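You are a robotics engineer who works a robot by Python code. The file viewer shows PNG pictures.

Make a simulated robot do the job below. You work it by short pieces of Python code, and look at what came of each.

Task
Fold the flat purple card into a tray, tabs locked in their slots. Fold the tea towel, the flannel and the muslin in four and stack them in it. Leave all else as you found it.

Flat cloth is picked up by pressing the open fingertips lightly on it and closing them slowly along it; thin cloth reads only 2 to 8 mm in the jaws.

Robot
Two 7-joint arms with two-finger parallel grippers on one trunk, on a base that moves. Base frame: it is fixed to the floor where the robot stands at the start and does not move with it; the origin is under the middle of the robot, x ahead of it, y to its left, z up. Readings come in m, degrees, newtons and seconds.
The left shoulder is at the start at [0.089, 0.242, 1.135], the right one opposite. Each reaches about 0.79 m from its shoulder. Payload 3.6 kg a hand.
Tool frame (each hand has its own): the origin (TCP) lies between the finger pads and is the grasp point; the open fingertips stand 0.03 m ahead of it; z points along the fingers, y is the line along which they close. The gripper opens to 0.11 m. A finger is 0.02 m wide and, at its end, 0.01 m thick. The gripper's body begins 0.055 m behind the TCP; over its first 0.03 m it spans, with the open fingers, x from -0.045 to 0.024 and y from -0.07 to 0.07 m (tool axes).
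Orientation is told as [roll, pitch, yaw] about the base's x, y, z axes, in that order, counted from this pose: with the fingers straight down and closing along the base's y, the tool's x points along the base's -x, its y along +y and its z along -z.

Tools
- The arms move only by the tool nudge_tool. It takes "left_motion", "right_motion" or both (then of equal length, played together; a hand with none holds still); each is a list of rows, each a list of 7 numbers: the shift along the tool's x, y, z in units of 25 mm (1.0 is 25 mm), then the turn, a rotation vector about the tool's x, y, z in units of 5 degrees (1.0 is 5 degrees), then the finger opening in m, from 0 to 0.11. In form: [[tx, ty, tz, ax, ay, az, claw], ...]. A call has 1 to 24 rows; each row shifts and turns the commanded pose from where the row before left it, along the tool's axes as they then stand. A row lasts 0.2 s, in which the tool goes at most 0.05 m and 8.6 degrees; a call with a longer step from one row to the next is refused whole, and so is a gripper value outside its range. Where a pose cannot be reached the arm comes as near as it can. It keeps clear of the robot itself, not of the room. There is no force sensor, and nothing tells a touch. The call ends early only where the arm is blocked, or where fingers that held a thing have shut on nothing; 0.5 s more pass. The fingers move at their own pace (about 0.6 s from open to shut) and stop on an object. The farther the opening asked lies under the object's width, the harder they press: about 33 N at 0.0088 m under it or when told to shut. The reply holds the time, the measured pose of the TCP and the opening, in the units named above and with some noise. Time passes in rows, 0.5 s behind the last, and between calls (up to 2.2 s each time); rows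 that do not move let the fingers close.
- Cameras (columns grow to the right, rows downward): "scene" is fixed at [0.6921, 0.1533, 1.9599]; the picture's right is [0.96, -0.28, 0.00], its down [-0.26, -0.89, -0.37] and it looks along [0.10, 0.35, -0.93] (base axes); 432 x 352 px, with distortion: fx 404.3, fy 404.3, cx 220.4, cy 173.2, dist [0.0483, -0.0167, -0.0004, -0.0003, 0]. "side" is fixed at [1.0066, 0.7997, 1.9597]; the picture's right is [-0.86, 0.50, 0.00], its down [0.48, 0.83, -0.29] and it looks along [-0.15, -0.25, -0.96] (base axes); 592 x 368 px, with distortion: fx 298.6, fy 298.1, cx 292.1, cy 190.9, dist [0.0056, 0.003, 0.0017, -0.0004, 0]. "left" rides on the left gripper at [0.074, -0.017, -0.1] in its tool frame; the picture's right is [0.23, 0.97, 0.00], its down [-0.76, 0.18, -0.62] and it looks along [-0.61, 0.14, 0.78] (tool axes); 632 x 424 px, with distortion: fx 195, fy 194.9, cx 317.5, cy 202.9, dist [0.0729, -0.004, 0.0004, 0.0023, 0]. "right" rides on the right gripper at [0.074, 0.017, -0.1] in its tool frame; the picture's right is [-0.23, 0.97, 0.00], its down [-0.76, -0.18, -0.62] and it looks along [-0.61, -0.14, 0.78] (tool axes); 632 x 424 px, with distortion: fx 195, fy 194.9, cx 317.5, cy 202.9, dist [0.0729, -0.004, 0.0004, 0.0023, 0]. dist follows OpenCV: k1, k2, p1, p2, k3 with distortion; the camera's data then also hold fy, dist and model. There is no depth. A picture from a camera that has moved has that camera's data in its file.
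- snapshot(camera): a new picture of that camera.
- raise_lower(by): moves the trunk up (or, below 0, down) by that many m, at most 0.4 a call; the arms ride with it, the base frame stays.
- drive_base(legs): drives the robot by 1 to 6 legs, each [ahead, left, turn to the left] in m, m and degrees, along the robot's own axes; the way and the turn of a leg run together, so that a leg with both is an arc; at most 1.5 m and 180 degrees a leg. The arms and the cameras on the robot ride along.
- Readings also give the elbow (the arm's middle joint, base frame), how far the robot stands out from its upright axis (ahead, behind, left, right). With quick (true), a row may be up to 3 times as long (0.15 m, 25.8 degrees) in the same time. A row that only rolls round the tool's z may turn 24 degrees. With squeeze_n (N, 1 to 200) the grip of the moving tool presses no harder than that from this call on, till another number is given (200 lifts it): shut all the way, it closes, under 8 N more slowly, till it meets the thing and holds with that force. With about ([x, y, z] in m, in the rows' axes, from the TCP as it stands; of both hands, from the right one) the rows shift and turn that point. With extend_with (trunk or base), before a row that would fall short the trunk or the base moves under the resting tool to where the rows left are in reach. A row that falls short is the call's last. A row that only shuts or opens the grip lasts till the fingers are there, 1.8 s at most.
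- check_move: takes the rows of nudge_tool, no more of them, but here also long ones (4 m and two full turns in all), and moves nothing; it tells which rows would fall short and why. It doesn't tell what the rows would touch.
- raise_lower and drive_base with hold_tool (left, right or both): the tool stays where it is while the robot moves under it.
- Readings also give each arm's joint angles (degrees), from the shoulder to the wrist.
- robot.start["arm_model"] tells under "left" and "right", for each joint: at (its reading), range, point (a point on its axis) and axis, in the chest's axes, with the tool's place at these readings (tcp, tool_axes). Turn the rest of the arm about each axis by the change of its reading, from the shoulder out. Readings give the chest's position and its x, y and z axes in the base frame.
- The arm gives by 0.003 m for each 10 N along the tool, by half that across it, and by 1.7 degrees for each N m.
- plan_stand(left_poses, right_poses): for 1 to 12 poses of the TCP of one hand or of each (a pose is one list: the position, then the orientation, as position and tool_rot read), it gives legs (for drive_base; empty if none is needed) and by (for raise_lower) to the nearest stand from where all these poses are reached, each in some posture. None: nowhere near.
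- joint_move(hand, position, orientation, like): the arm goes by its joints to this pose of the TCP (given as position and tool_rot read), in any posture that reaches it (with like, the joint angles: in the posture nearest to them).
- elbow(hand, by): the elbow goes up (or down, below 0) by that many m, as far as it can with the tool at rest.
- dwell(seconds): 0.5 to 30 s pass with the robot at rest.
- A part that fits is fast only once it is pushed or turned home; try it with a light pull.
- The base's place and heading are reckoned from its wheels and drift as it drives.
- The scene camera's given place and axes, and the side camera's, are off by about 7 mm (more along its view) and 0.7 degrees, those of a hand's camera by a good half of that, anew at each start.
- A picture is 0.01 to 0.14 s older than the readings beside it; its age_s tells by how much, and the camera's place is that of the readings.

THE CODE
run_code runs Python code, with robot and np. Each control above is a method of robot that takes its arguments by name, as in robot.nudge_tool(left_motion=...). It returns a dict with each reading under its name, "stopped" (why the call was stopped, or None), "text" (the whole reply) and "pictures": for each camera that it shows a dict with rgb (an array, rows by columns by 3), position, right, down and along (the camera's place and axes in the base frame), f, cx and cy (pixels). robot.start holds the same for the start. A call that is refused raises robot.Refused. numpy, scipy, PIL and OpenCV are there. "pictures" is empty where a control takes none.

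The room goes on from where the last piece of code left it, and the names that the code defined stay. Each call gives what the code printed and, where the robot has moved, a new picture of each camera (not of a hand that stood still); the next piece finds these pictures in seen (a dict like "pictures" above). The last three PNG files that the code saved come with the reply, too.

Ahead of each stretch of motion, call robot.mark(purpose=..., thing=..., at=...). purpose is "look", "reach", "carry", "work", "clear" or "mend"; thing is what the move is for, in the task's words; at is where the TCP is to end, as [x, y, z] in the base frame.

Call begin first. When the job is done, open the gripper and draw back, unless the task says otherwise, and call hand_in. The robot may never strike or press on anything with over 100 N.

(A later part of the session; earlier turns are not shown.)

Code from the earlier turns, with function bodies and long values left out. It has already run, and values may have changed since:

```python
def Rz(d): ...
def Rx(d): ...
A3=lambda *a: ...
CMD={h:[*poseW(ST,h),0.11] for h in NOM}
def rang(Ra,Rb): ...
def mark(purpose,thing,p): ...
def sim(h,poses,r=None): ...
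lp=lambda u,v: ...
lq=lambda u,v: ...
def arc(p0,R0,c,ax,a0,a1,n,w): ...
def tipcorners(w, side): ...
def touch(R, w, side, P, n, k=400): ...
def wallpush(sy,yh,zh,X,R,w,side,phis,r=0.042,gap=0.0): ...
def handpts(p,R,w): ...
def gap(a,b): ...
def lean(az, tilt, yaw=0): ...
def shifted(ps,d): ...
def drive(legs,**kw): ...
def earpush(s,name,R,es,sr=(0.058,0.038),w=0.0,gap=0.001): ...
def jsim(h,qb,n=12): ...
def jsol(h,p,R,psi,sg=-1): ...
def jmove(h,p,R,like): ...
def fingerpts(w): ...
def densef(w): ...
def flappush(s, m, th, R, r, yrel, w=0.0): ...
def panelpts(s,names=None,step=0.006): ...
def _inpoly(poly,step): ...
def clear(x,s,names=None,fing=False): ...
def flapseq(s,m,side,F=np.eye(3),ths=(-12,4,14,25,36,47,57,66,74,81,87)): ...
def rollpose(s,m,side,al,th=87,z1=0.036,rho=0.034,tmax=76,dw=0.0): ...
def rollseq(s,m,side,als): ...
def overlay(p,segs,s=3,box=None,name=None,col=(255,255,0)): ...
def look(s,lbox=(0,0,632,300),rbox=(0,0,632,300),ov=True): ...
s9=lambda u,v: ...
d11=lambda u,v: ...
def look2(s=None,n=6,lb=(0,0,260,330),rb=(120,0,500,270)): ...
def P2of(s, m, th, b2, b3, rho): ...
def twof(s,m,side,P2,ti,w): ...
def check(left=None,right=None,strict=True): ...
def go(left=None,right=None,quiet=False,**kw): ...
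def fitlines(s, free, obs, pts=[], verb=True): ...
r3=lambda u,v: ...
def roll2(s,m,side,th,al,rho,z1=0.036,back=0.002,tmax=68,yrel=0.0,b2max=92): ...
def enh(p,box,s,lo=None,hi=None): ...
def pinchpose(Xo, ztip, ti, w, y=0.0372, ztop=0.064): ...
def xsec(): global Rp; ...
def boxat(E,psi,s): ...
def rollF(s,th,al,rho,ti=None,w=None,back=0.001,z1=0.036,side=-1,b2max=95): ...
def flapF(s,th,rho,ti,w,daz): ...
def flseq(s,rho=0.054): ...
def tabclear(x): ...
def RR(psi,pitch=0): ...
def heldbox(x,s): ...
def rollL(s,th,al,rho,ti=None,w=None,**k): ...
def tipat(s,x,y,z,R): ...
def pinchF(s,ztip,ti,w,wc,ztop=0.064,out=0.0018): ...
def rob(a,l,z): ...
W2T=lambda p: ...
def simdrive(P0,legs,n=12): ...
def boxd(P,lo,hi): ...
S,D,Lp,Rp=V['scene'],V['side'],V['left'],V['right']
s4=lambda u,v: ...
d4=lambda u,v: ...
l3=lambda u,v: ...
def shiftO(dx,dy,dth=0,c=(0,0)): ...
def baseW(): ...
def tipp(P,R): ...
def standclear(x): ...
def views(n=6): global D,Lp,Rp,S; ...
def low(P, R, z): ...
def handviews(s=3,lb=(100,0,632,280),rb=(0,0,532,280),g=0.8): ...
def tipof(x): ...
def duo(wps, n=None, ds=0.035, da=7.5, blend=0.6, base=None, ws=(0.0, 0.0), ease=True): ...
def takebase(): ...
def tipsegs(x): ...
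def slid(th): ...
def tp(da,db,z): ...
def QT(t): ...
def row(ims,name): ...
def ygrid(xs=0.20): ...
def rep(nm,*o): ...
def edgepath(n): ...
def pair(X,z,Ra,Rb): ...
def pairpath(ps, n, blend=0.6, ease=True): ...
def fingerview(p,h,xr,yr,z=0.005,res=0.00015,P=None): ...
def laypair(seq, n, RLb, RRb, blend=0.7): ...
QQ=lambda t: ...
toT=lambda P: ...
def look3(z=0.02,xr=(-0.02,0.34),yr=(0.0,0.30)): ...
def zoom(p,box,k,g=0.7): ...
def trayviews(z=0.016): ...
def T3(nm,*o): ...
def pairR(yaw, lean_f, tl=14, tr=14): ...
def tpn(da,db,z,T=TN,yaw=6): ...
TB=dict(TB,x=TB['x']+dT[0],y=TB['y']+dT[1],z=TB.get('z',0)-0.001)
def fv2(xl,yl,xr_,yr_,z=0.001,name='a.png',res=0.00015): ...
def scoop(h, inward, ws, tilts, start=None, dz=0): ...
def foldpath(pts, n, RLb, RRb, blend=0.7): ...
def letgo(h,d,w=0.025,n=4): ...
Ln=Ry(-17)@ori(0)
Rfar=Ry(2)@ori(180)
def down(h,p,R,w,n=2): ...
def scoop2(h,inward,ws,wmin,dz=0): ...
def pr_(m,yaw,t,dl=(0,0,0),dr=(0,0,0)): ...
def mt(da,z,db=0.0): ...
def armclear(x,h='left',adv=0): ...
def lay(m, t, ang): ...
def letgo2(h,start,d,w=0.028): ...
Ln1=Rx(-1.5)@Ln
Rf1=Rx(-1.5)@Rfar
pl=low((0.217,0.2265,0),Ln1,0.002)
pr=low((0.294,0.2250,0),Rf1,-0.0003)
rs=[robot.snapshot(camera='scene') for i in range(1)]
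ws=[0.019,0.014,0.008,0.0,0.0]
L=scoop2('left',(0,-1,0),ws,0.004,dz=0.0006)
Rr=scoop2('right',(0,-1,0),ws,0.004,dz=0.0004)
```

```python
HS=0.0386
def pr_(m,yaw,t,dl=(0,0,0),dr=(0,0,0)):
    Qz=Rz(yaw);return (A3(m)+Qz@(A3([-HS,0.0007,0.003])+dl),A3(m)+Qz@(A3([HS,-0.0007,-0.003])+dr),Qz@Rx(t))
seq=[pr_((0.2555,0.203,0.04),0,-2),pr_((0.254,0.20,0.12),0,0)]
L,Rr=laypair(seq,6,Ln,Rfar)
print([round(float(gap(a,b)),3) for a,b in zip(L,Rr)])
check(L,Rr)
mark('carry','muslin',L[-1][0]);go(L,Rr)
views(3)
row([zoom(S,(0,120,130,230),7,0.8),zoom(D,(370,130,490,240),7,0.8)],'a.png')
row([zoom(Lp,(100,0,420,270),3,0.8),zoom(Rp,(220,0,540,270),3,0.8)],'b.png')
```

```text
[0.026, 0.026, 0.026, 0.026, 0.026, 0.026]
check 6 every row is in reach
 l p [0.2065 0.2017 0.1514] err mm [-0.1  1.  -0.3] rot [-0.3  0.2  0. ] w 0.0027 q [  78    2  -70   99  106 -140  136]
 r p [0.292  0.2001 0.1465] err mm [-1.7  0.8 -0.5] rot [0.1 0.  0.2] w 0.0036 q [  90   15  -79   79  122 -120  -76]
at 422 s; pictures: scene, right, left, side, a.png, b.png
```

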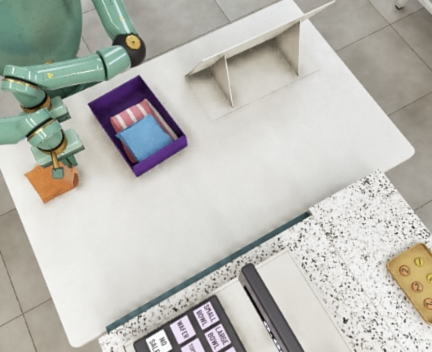

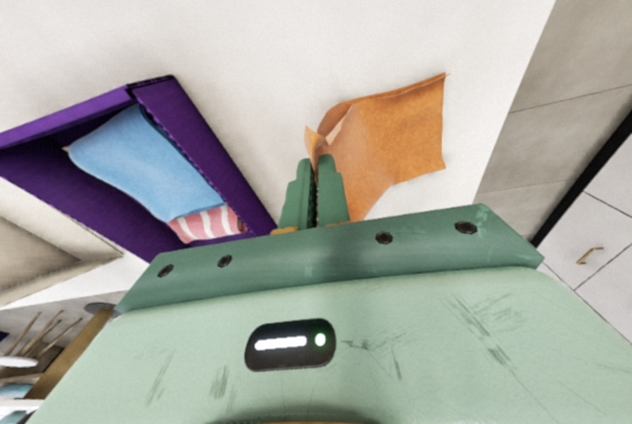

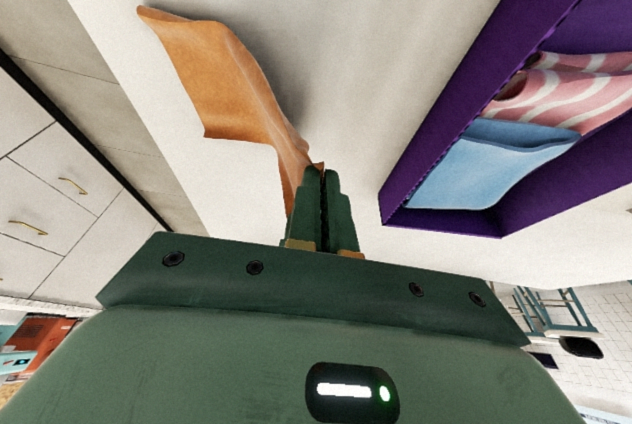

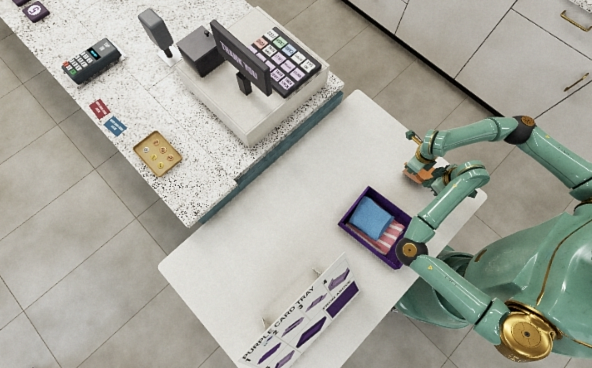

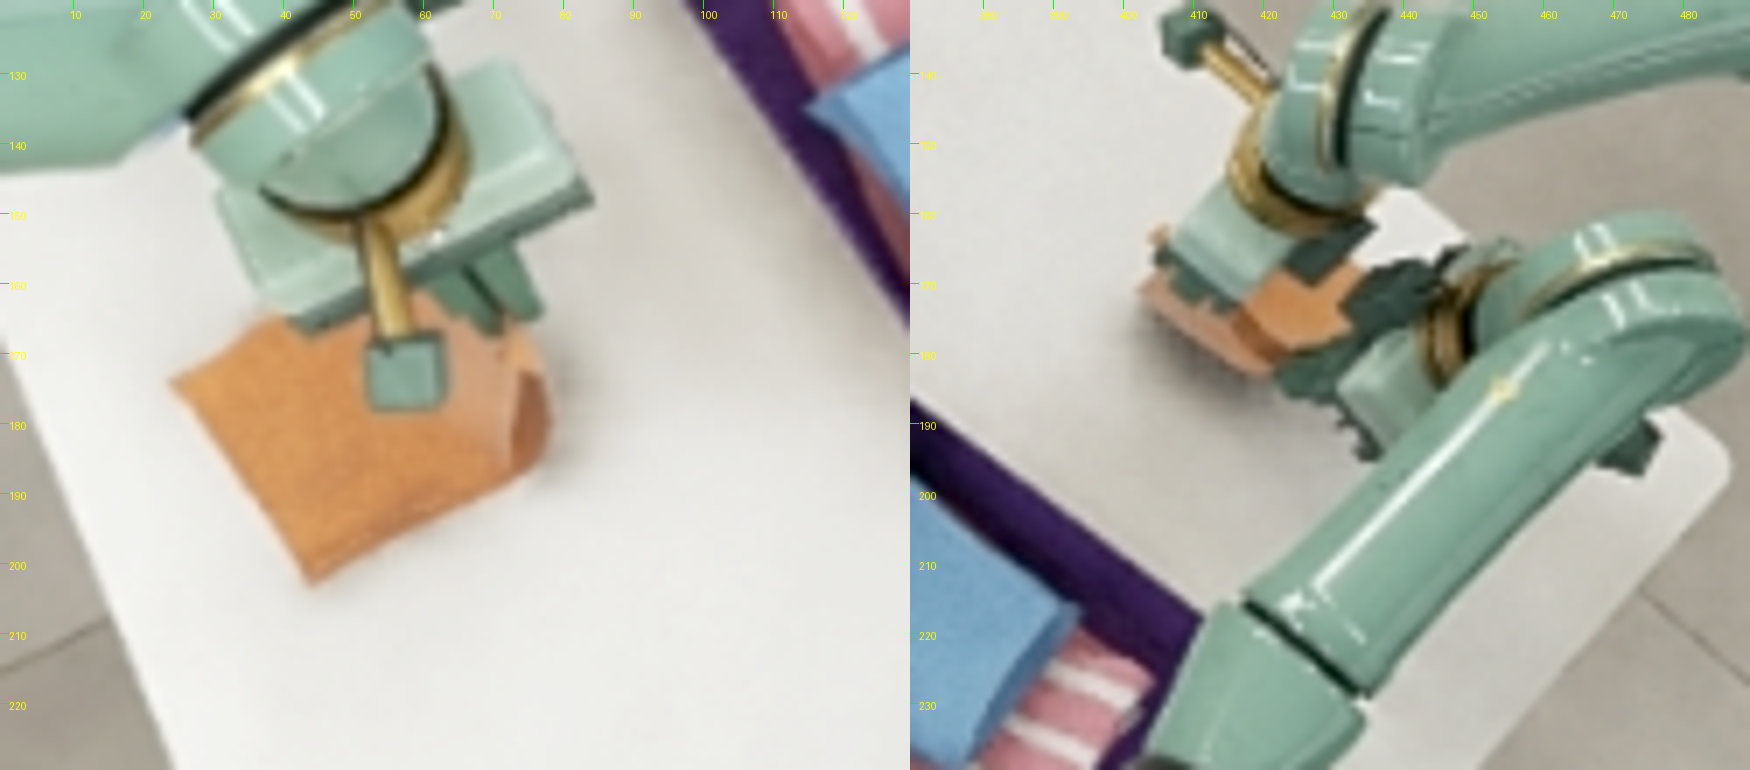

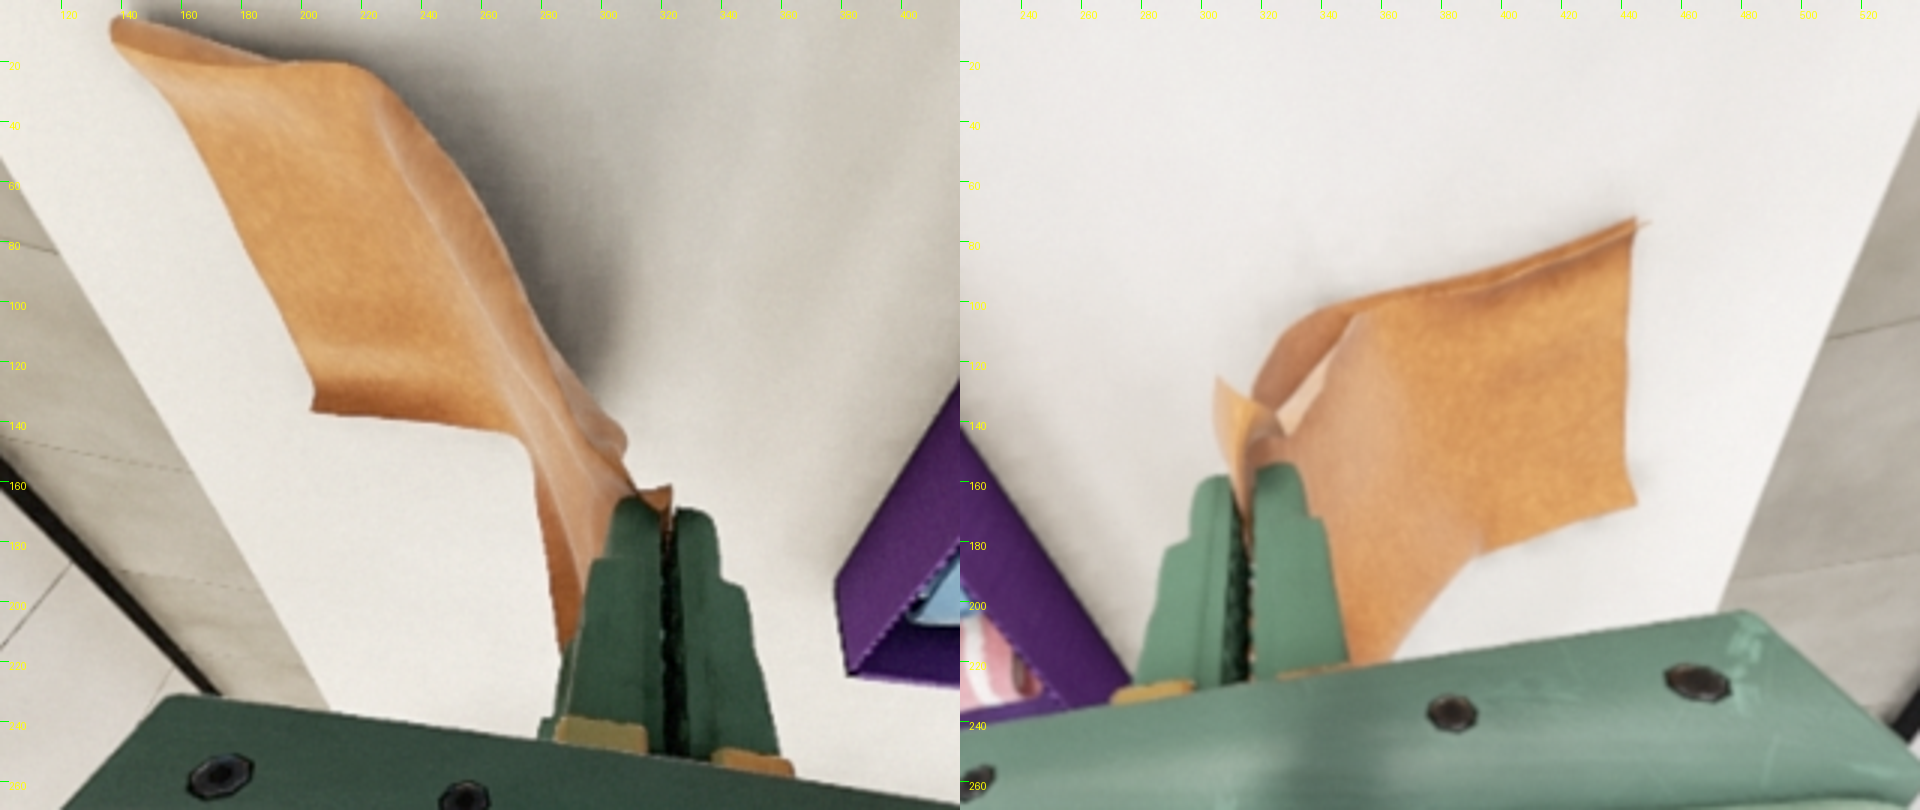

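```python
uL,uR=(0,0,0.003),(0,0,-0.003)
seq=[pr_((0.24,0.21,0.22),-20,8),pr_((0.22,0.25,0.295),-50,17,uL,uR),pr_((0.195,0.335,0.31),-76,21,uL,uR),pr_(mt(-0.04,0.305,0.0),-84,20,uL,uR),pr_(mt(-0.038,0.275,0.002),-84,19,uL,uR)]
L,Rr=laypair(seq,19,Ln,Rfar)
print([round(float(gap(a,b)),3) for a,b in zip(L,Rr)][::4],[round(float(rang(a[1],b[1])),1) for a,b in zip(L,L[1:])])
sim('left',L);sim('right',Rr)
seq2=[pr_(mt(-0.02,0.25),-84,19),pr_(mt(0.04,0.195),-84,18),pr_(mt(0.092,0.14),-84,17),pr_(mt(0.05,0.115),-84,24),pr_(mt(0.0,0.055),-84,30),pr_(mt(-0.04,0.1),-84,26)]
L2=[[tipp(a,Q@Ln),Q@Ln,0] for a,b,Q in seq2];R2=[[tipp(b,Q@Rfar),Q@Rfar,0] for a,b,Q in seq2]
sim('left',L2);sim('right',R2)
print([standclear(a) for a in L[-3:]+L2],[armclear(a) for a in L2[:4]])
check(L+L2[:5],Rr+R2[:5],strict=False)
```

```text
[0.025, 0.025, 0.028, 0.028, 0.029] [4.6, 4.6, 4.6, 4.6, 6.7, 7.2, 7.2, 7.2, 6.7, 6.2, 6.2, 6.2, 5.5, 2.4, 2.4, 2.4, 0.7, 0.4]
left [(60, 140), (70, 140), (70, 140), (70, 140), (80, 140), (80, 140), (80, 140), (80, 140), (80, 140), (80, 140), (80, 140), (70, 140), (70, 140), (60, 130), (60, 130), (60, 130), (50, 130), (50, 130), (50, 130)]
right [(50, 140), (60, 140), (60, 140), (60, 140), (60, 140), (60, 140), (60, 140), (60, 140), (60, 140), (60, 140), (70, 140), (70, 140), (70, 140), (80, 140), (80, 140), (80, 140), (80, 140), (80, 140), (80, 140)]
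left [(50, 130), (40, 130), (20, 130), (10, 130), (-10, 130), (20, 140)]
right [(70, 140), (50, 140), (50, 140), (40, 140), (20, 140), (30, 140)]
[np.float64(0.166), np.float64(0.149), np.float64(0.141), np.float64(0.112), np.float64(0.053), np.float64(0.041), np.float64(0.042), np.float64(0.057), np.float64(0.079)] [np.float64(0.189), np.float64(0.148), np.float64(0.107), np.float64(0.139)]
check 24 every row is in reach
at 422 s; pictures: scene, side
```

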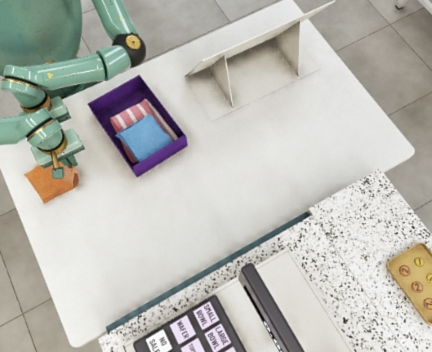

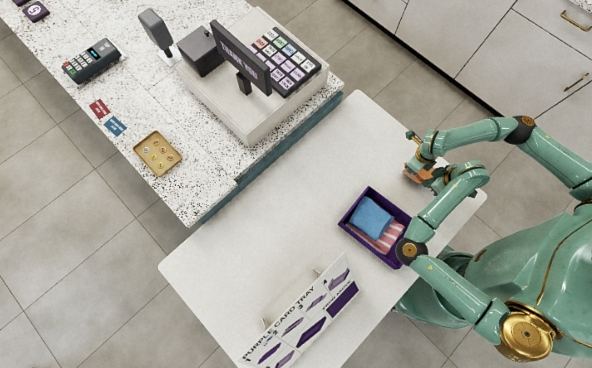

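```python
mark('carry','muslin',L[-1][0]);go(L,Rr)
views(3)
row([zoom(S,(70,50,210,190),6,0.8),zoom(D,(320,160,450,290),7,0.8)],'a.png')
row([zoom(Lp,(150,0,470,270),3,0.8),zoom(Rp,(160,0,480,270),3,0.8)],'b.png')
```

```text
l p [0.1657 0.4521 0.3069] err mm [-2.7 -2.1 -1.2] rot [-0.4  0.2 -0.5] w 0.0027 q [  82   51  -39  130  138 -132   31]
 r p [0.1729 0.3703 0.2975] err mm [-2.9  2.8  0.2] rot [ 0.5 -0.2  0. ] w 0.0036 q [127  -5 -94  92 127 -98  31]
at 426 s; pictures: scene, right, left, side, a.png, b.png
```

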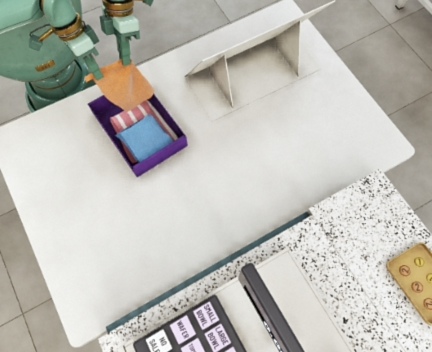

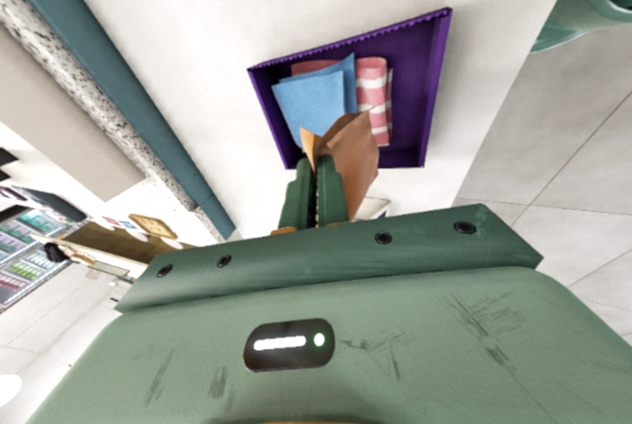

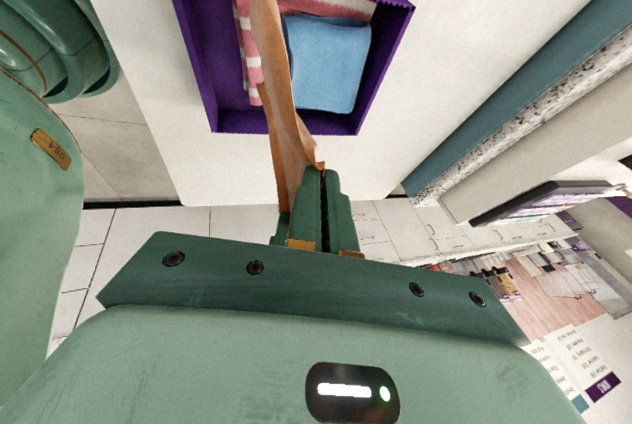

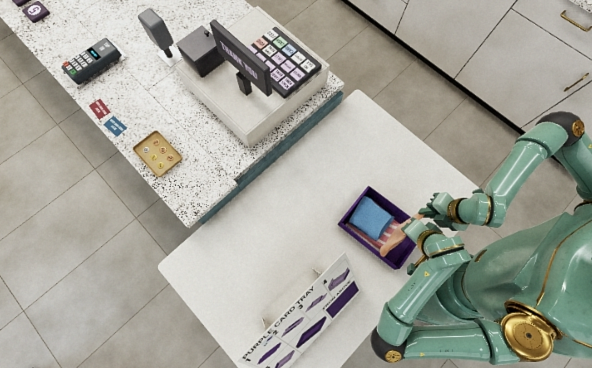

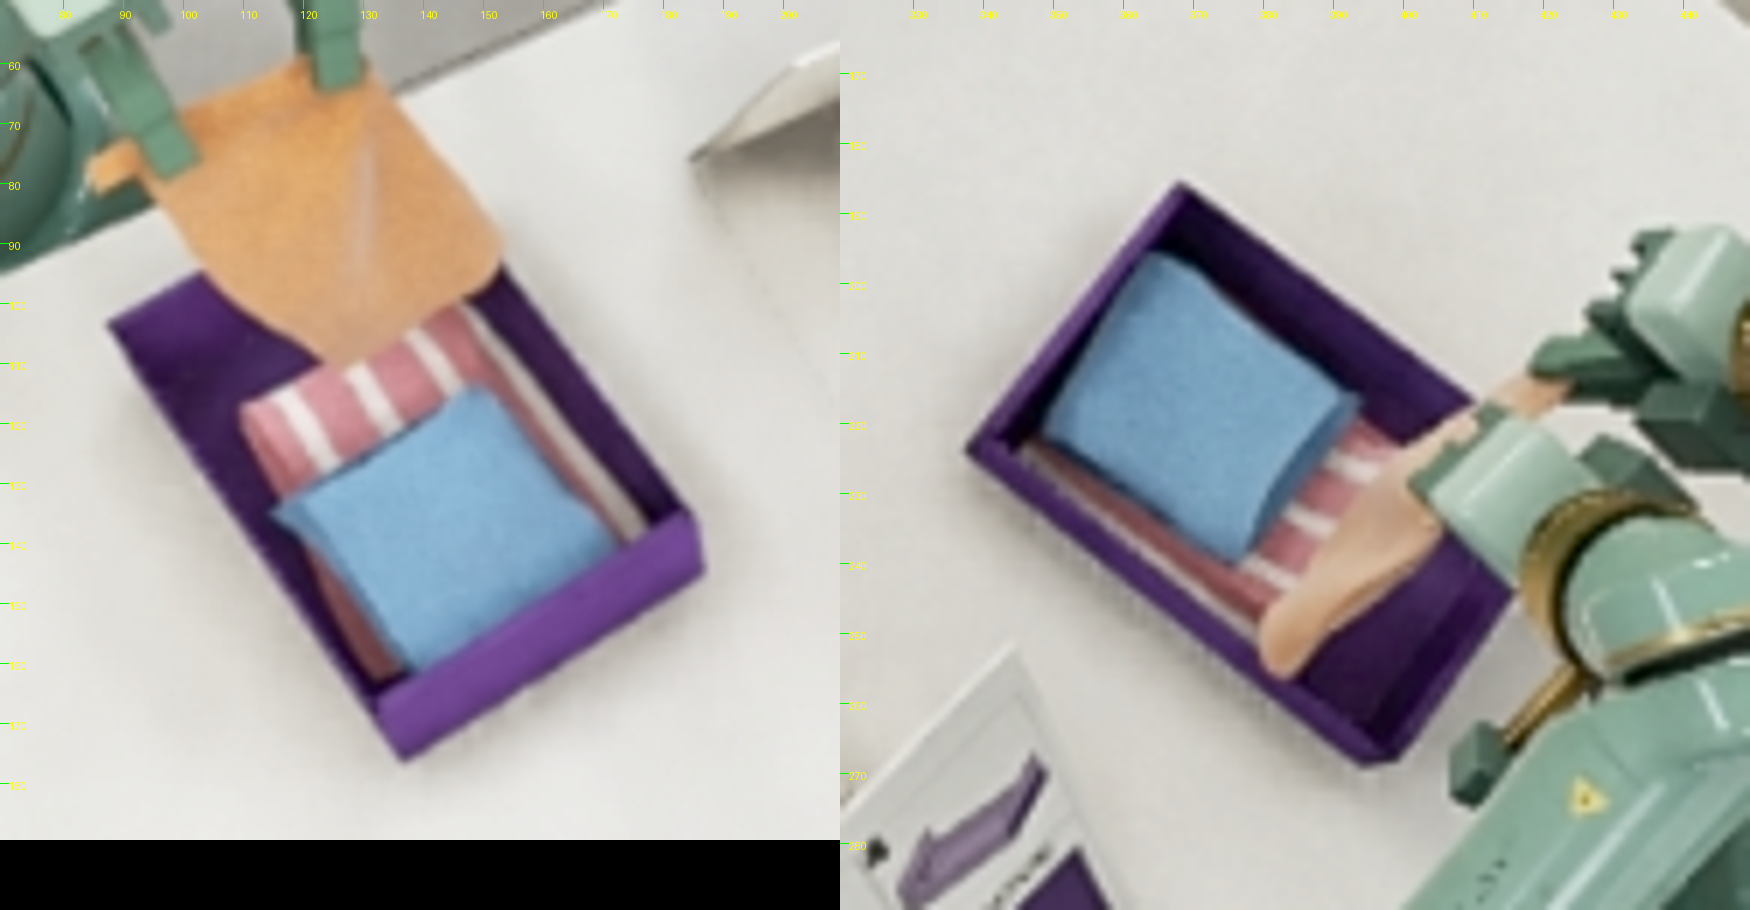

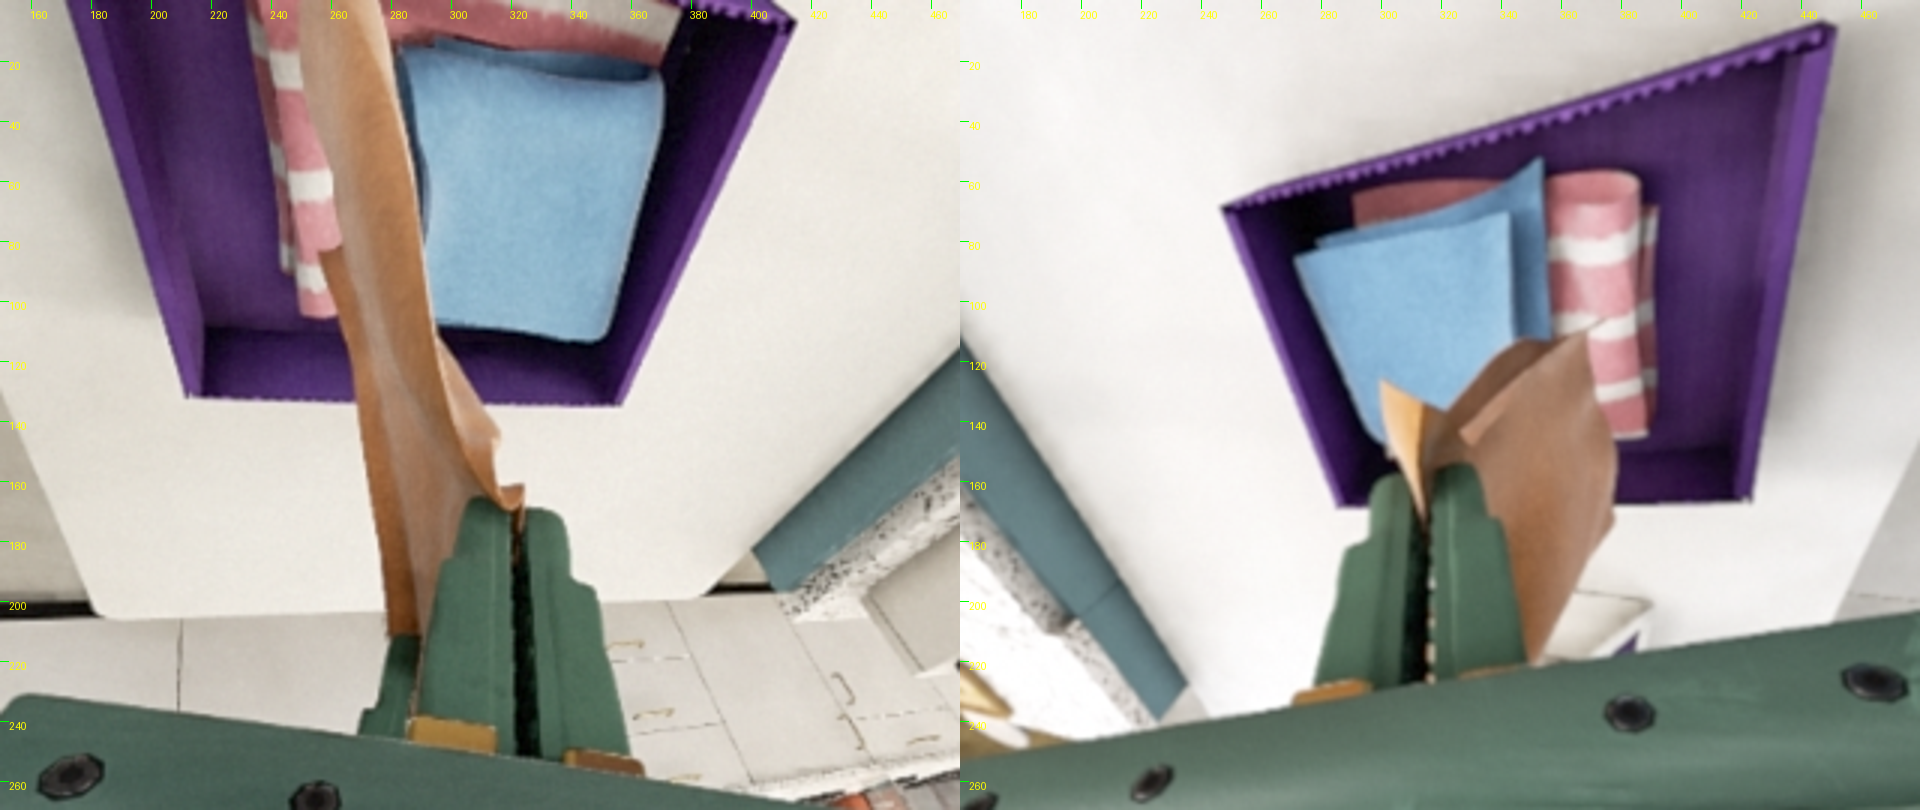

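```python
T3('R corner R-S',(Rp,(369,110)),(S,(124,110)))
T3('R corner R-L',(Rp,(369,110)),(Lp,(256,84)))
T3('L corner S-D',(S,(151,96)),(D,(383,256)))
T3('L corner R-D',(Rp,(377,172)),(D,(383,256)))
T3('blue far right',(Rp,(271,86)),(Lp,(352,112)))
T3('blue far right S',(Rp,(271,86)),(D,(364,195.5)))
T3('blue near right',(Rp,(342,70)),(S,(119,135)))
T3('blue near left',(Lp,(282,18)),(D,(375.5,240)))
print(toT(tipof(CMD['left'])),toT(tipof(CMD['right'])))
```

```text
R corner R-S [-0.048 -0.005  0.069] [0.004 0.004]
R corner R-L [-0.059 -0.005  0.08 ] [0.0078 0.0078]
L corner S-D [-0.07   0.091  0.029] [0.0024 0.0024]
L corner R-D [-0.061  0.102  0.08 ] [0.0012 0.0012]
blue far right [ 0.11  -0.053  0.053] [0.0011 0.0011]
blue far right S [ 0.12  -0.051  0.04 ] [0.0005 0.0005]
blue near right [-0.005 -0.056  0.031] [0.0055 0.0055]
blue near left [-0.02   0.045 -0.004] [0.0037 0.0037]
[-0.037  0.041  0.281] [-0.039 -0.037  0.269]
at 426 s; pictures: none, as the robot has not moved
```

```python
uL,uR=(0,0,-0.0045),(0,0,0.0045)
seq=[pr_(mt(-0.03,0.262,-0.002),-84,19,uL,uR)]
L,Rr=laypair(seq,3,Ln,Rfar)
print([round(float(gap(a,b)),3) for a,b in zip(L,Rr)])
mark('carry','muslin',L[-1][0]);go(L,Rr)
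views(3)
row([zoom(S,(70,50,210,190),6,0.8),zoom(D,(320,160,450,290),7,0.8)],'a.png')
row([zoom(Lp,(150,0,470,270),3,0.8),zoom(Rp,(160,0,480,270),3,0.8)],'b.png')
```

```text
[0.027, 0.023, 0.022]
 l p [0.1745 0.4493 0.288 ] err mm [-2.3 -1.8  0.4] rot [-0.6  0.1 -0.4] w 0.0027 q [  77   49  -37  130  134 -132   30]
 r p [0.1813 0.367  0.2911] err mm [-2.8  2.6 -0.7] rot [ 0.3 -0.2  0. ] w 0.0036 q [126  -4 -94  91 126 -98  30]
at 428 s; pictures: scene, right, left, side, a.png, b.png
```

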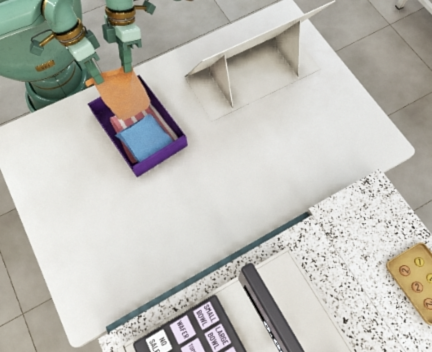

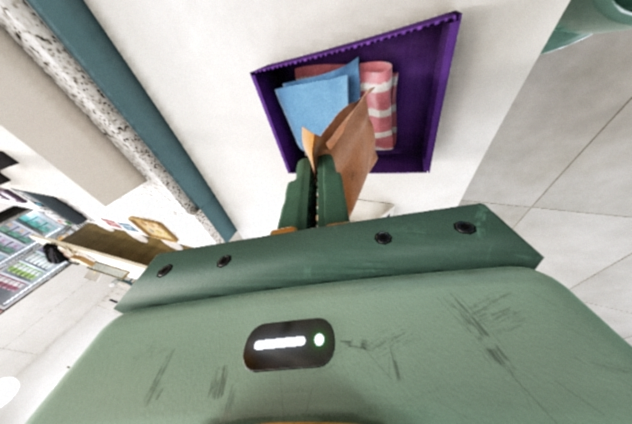

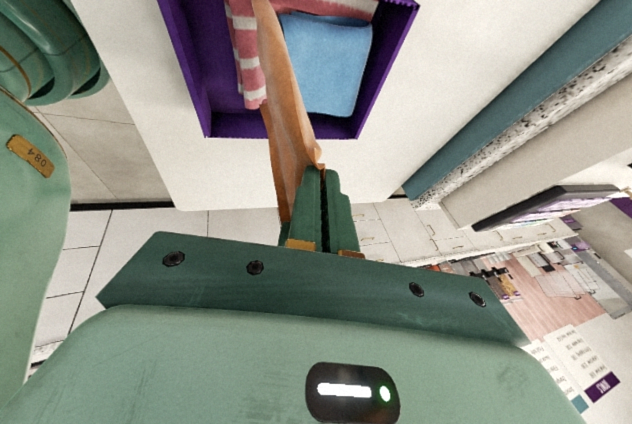

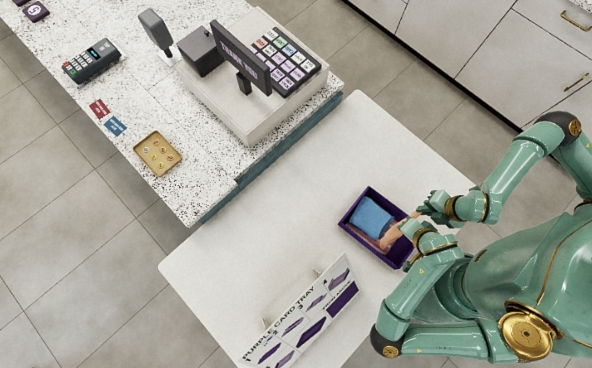

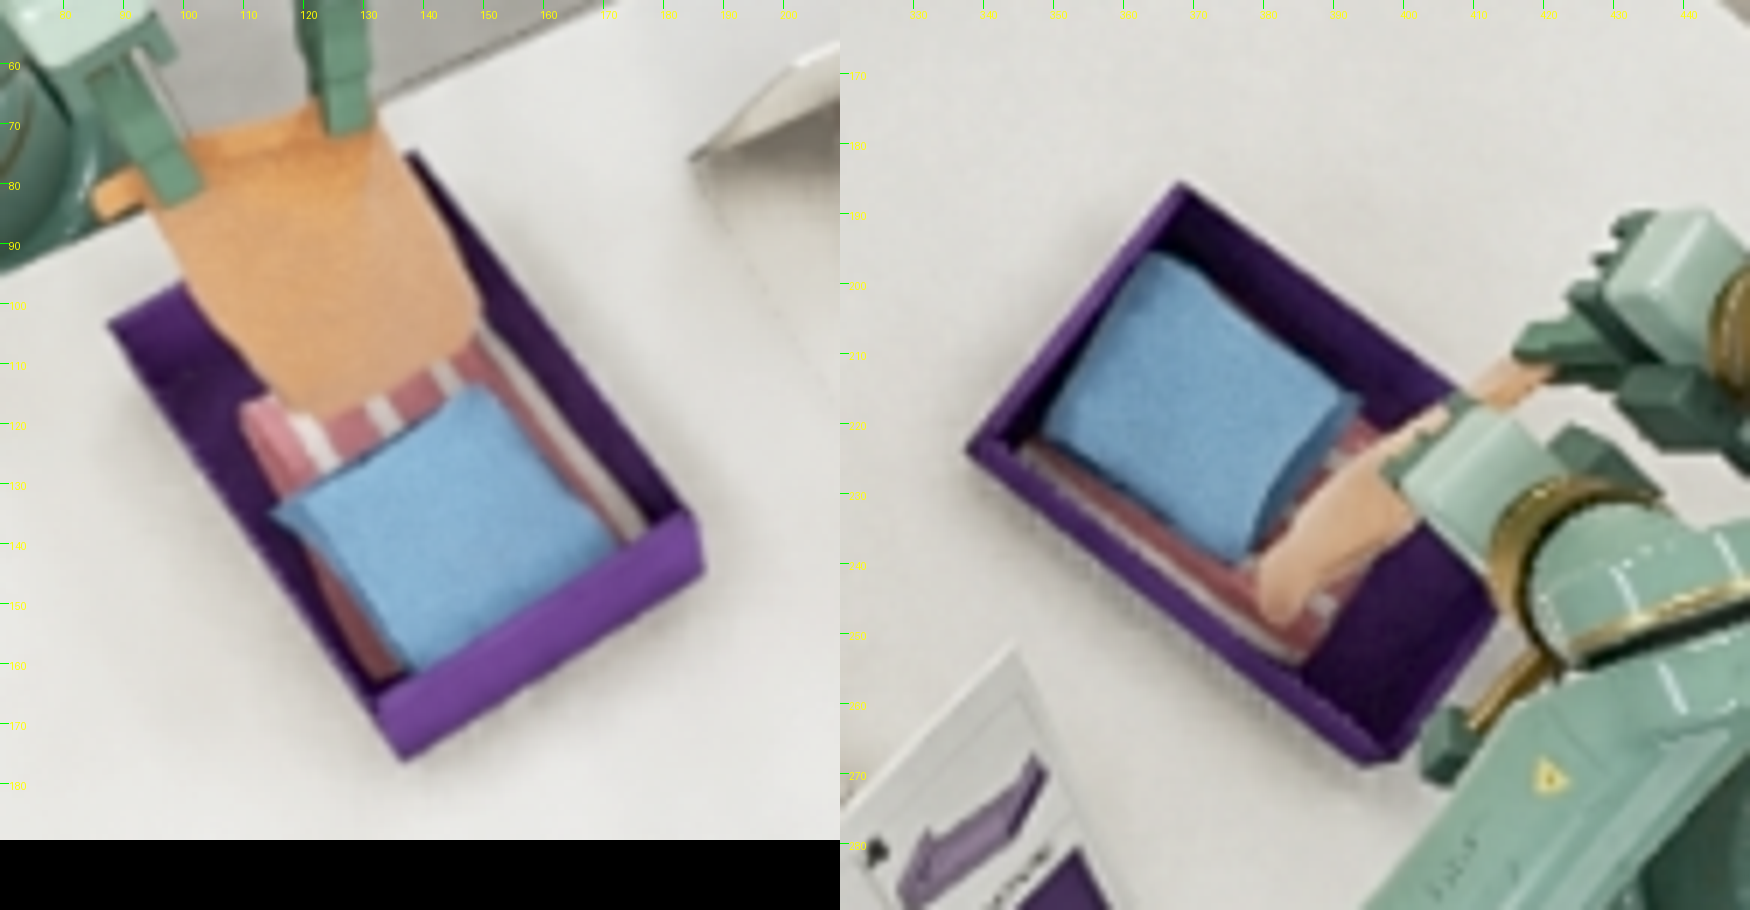

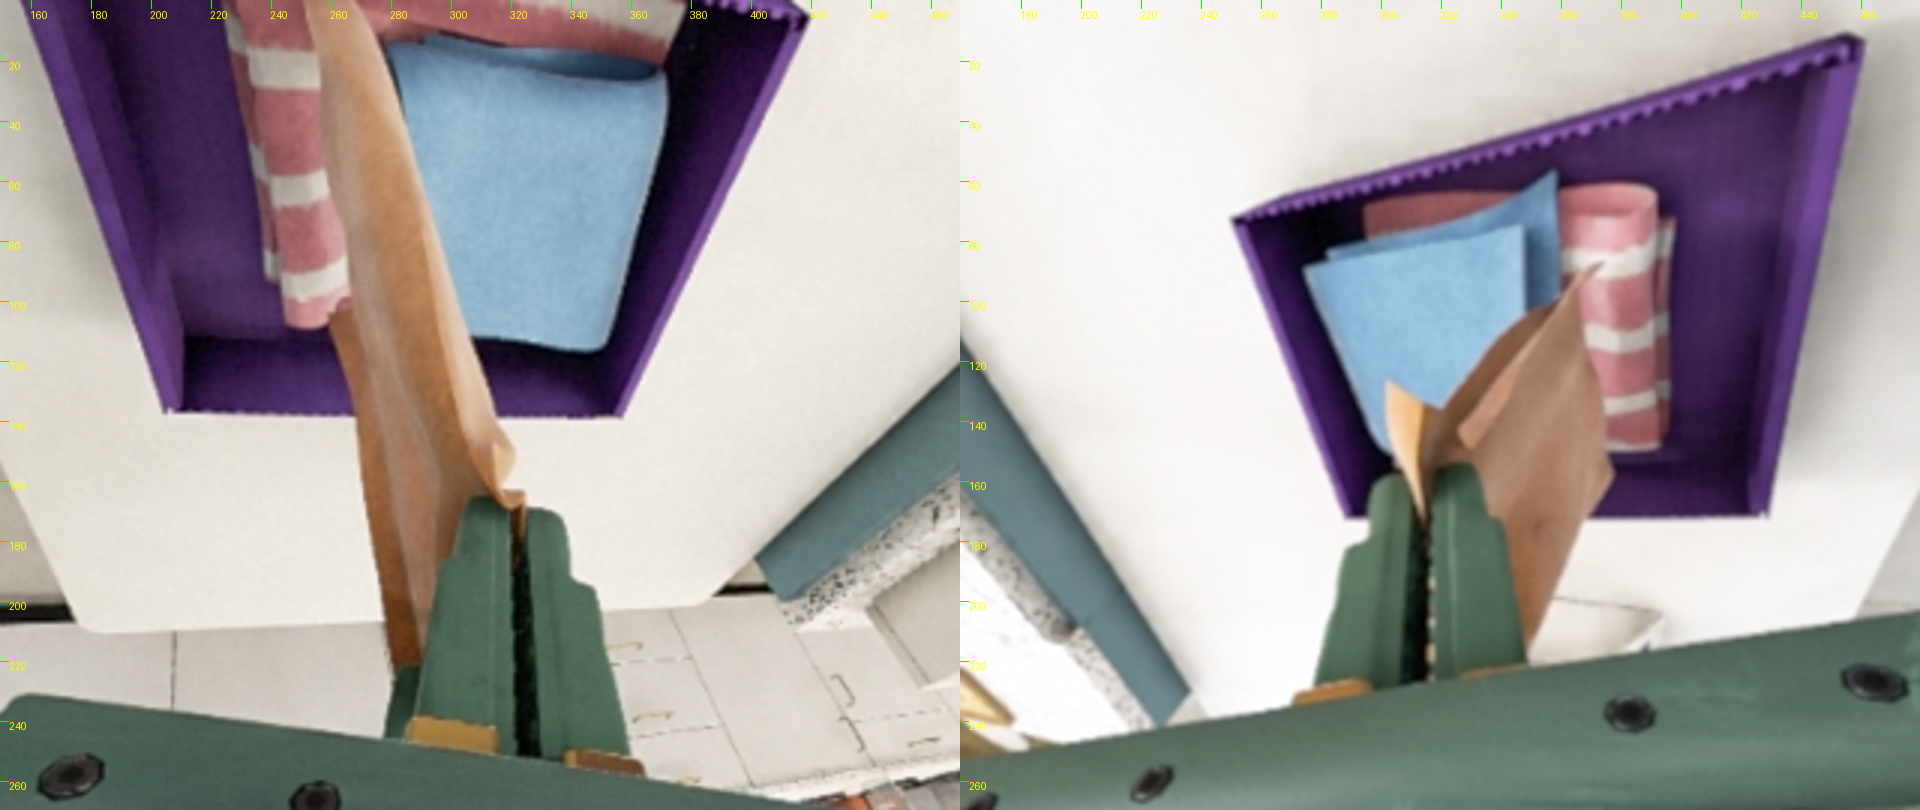

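```python
T3('R corner R-S',(Rp,(368,89)),(S,(119.5,119)))
T3('R corner R-L',(Rp,(374,86)),(Lp,(259,104)))
T3('L corner R-D',(Rp,(377,158)),(D,(382,248.5)))
T3('L corner R-S',(Rp,(377,158)),(S,(149,103)))
```

```text
R corner R-S [-0.039 -0.033  0.052] [0.0015 0.0015]
R corner R-L [-0.052 -0.036  0.062] [0.003 0.003]
L corner R-D [-0.049  0.077  0.057] [0.0012 0.0012]
L corner R-S [-0.046  0.078  0.043] [0.0078 0.0078]
at 428 s; pictures: none, as the robot has not moved
```

```python
up=-0.006
seq=[lay(mt(-0.012,0.25,-0.012),19,88),lay(mt(0.006,0.226,-0.011),18,85),lay(mt(0.034,0.19,-0.008),16,80),lay(mt(0.068,0.146,-0.005),15,85)]
L,Rr=laypair(seq,12,Ln,Rfar)
print([standclear(a) for a in L[-3:]],min(round(float(gap(a,b)),3) for a,b in zip(L,Rr)))
check(L,Rr)
mark('work','muslin',L[-1][0]);go(L,Rr)
views(3)
row([zoom(S,(70,50,210,190),6,0.8),zoom(D,(320,160,450,290),7,0.8)],'a.png')
row([zoom(Lp,(100,0,420,270),3,0.8),zoom(Rp,(220,0,540,270),3,0.8)],'b.png')
trayviews(0.04)
```

```text
[np.float64(0.046), np.float64(0.046), np.float64(0.048)] 0.022
check 12 every row is in reach
 l p [0.2747 0.4578 0.1724] err mm [-1.3 -0.7  1.7] rot [-0.7  0.  -0.4] w 0.0027 q [  57   34  -29  108  108 -131    4]
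 r p [0.2817 0.3744 0.1772] err mm [-2.7  2.5 -0.7] rot [ 0.3 -0.4  0.1] w 0.0036 q [106  -9 -98  68 112 -92  10]
at 431 s; pictures: scene, right, left, side, a.png, b.png, c.png
```

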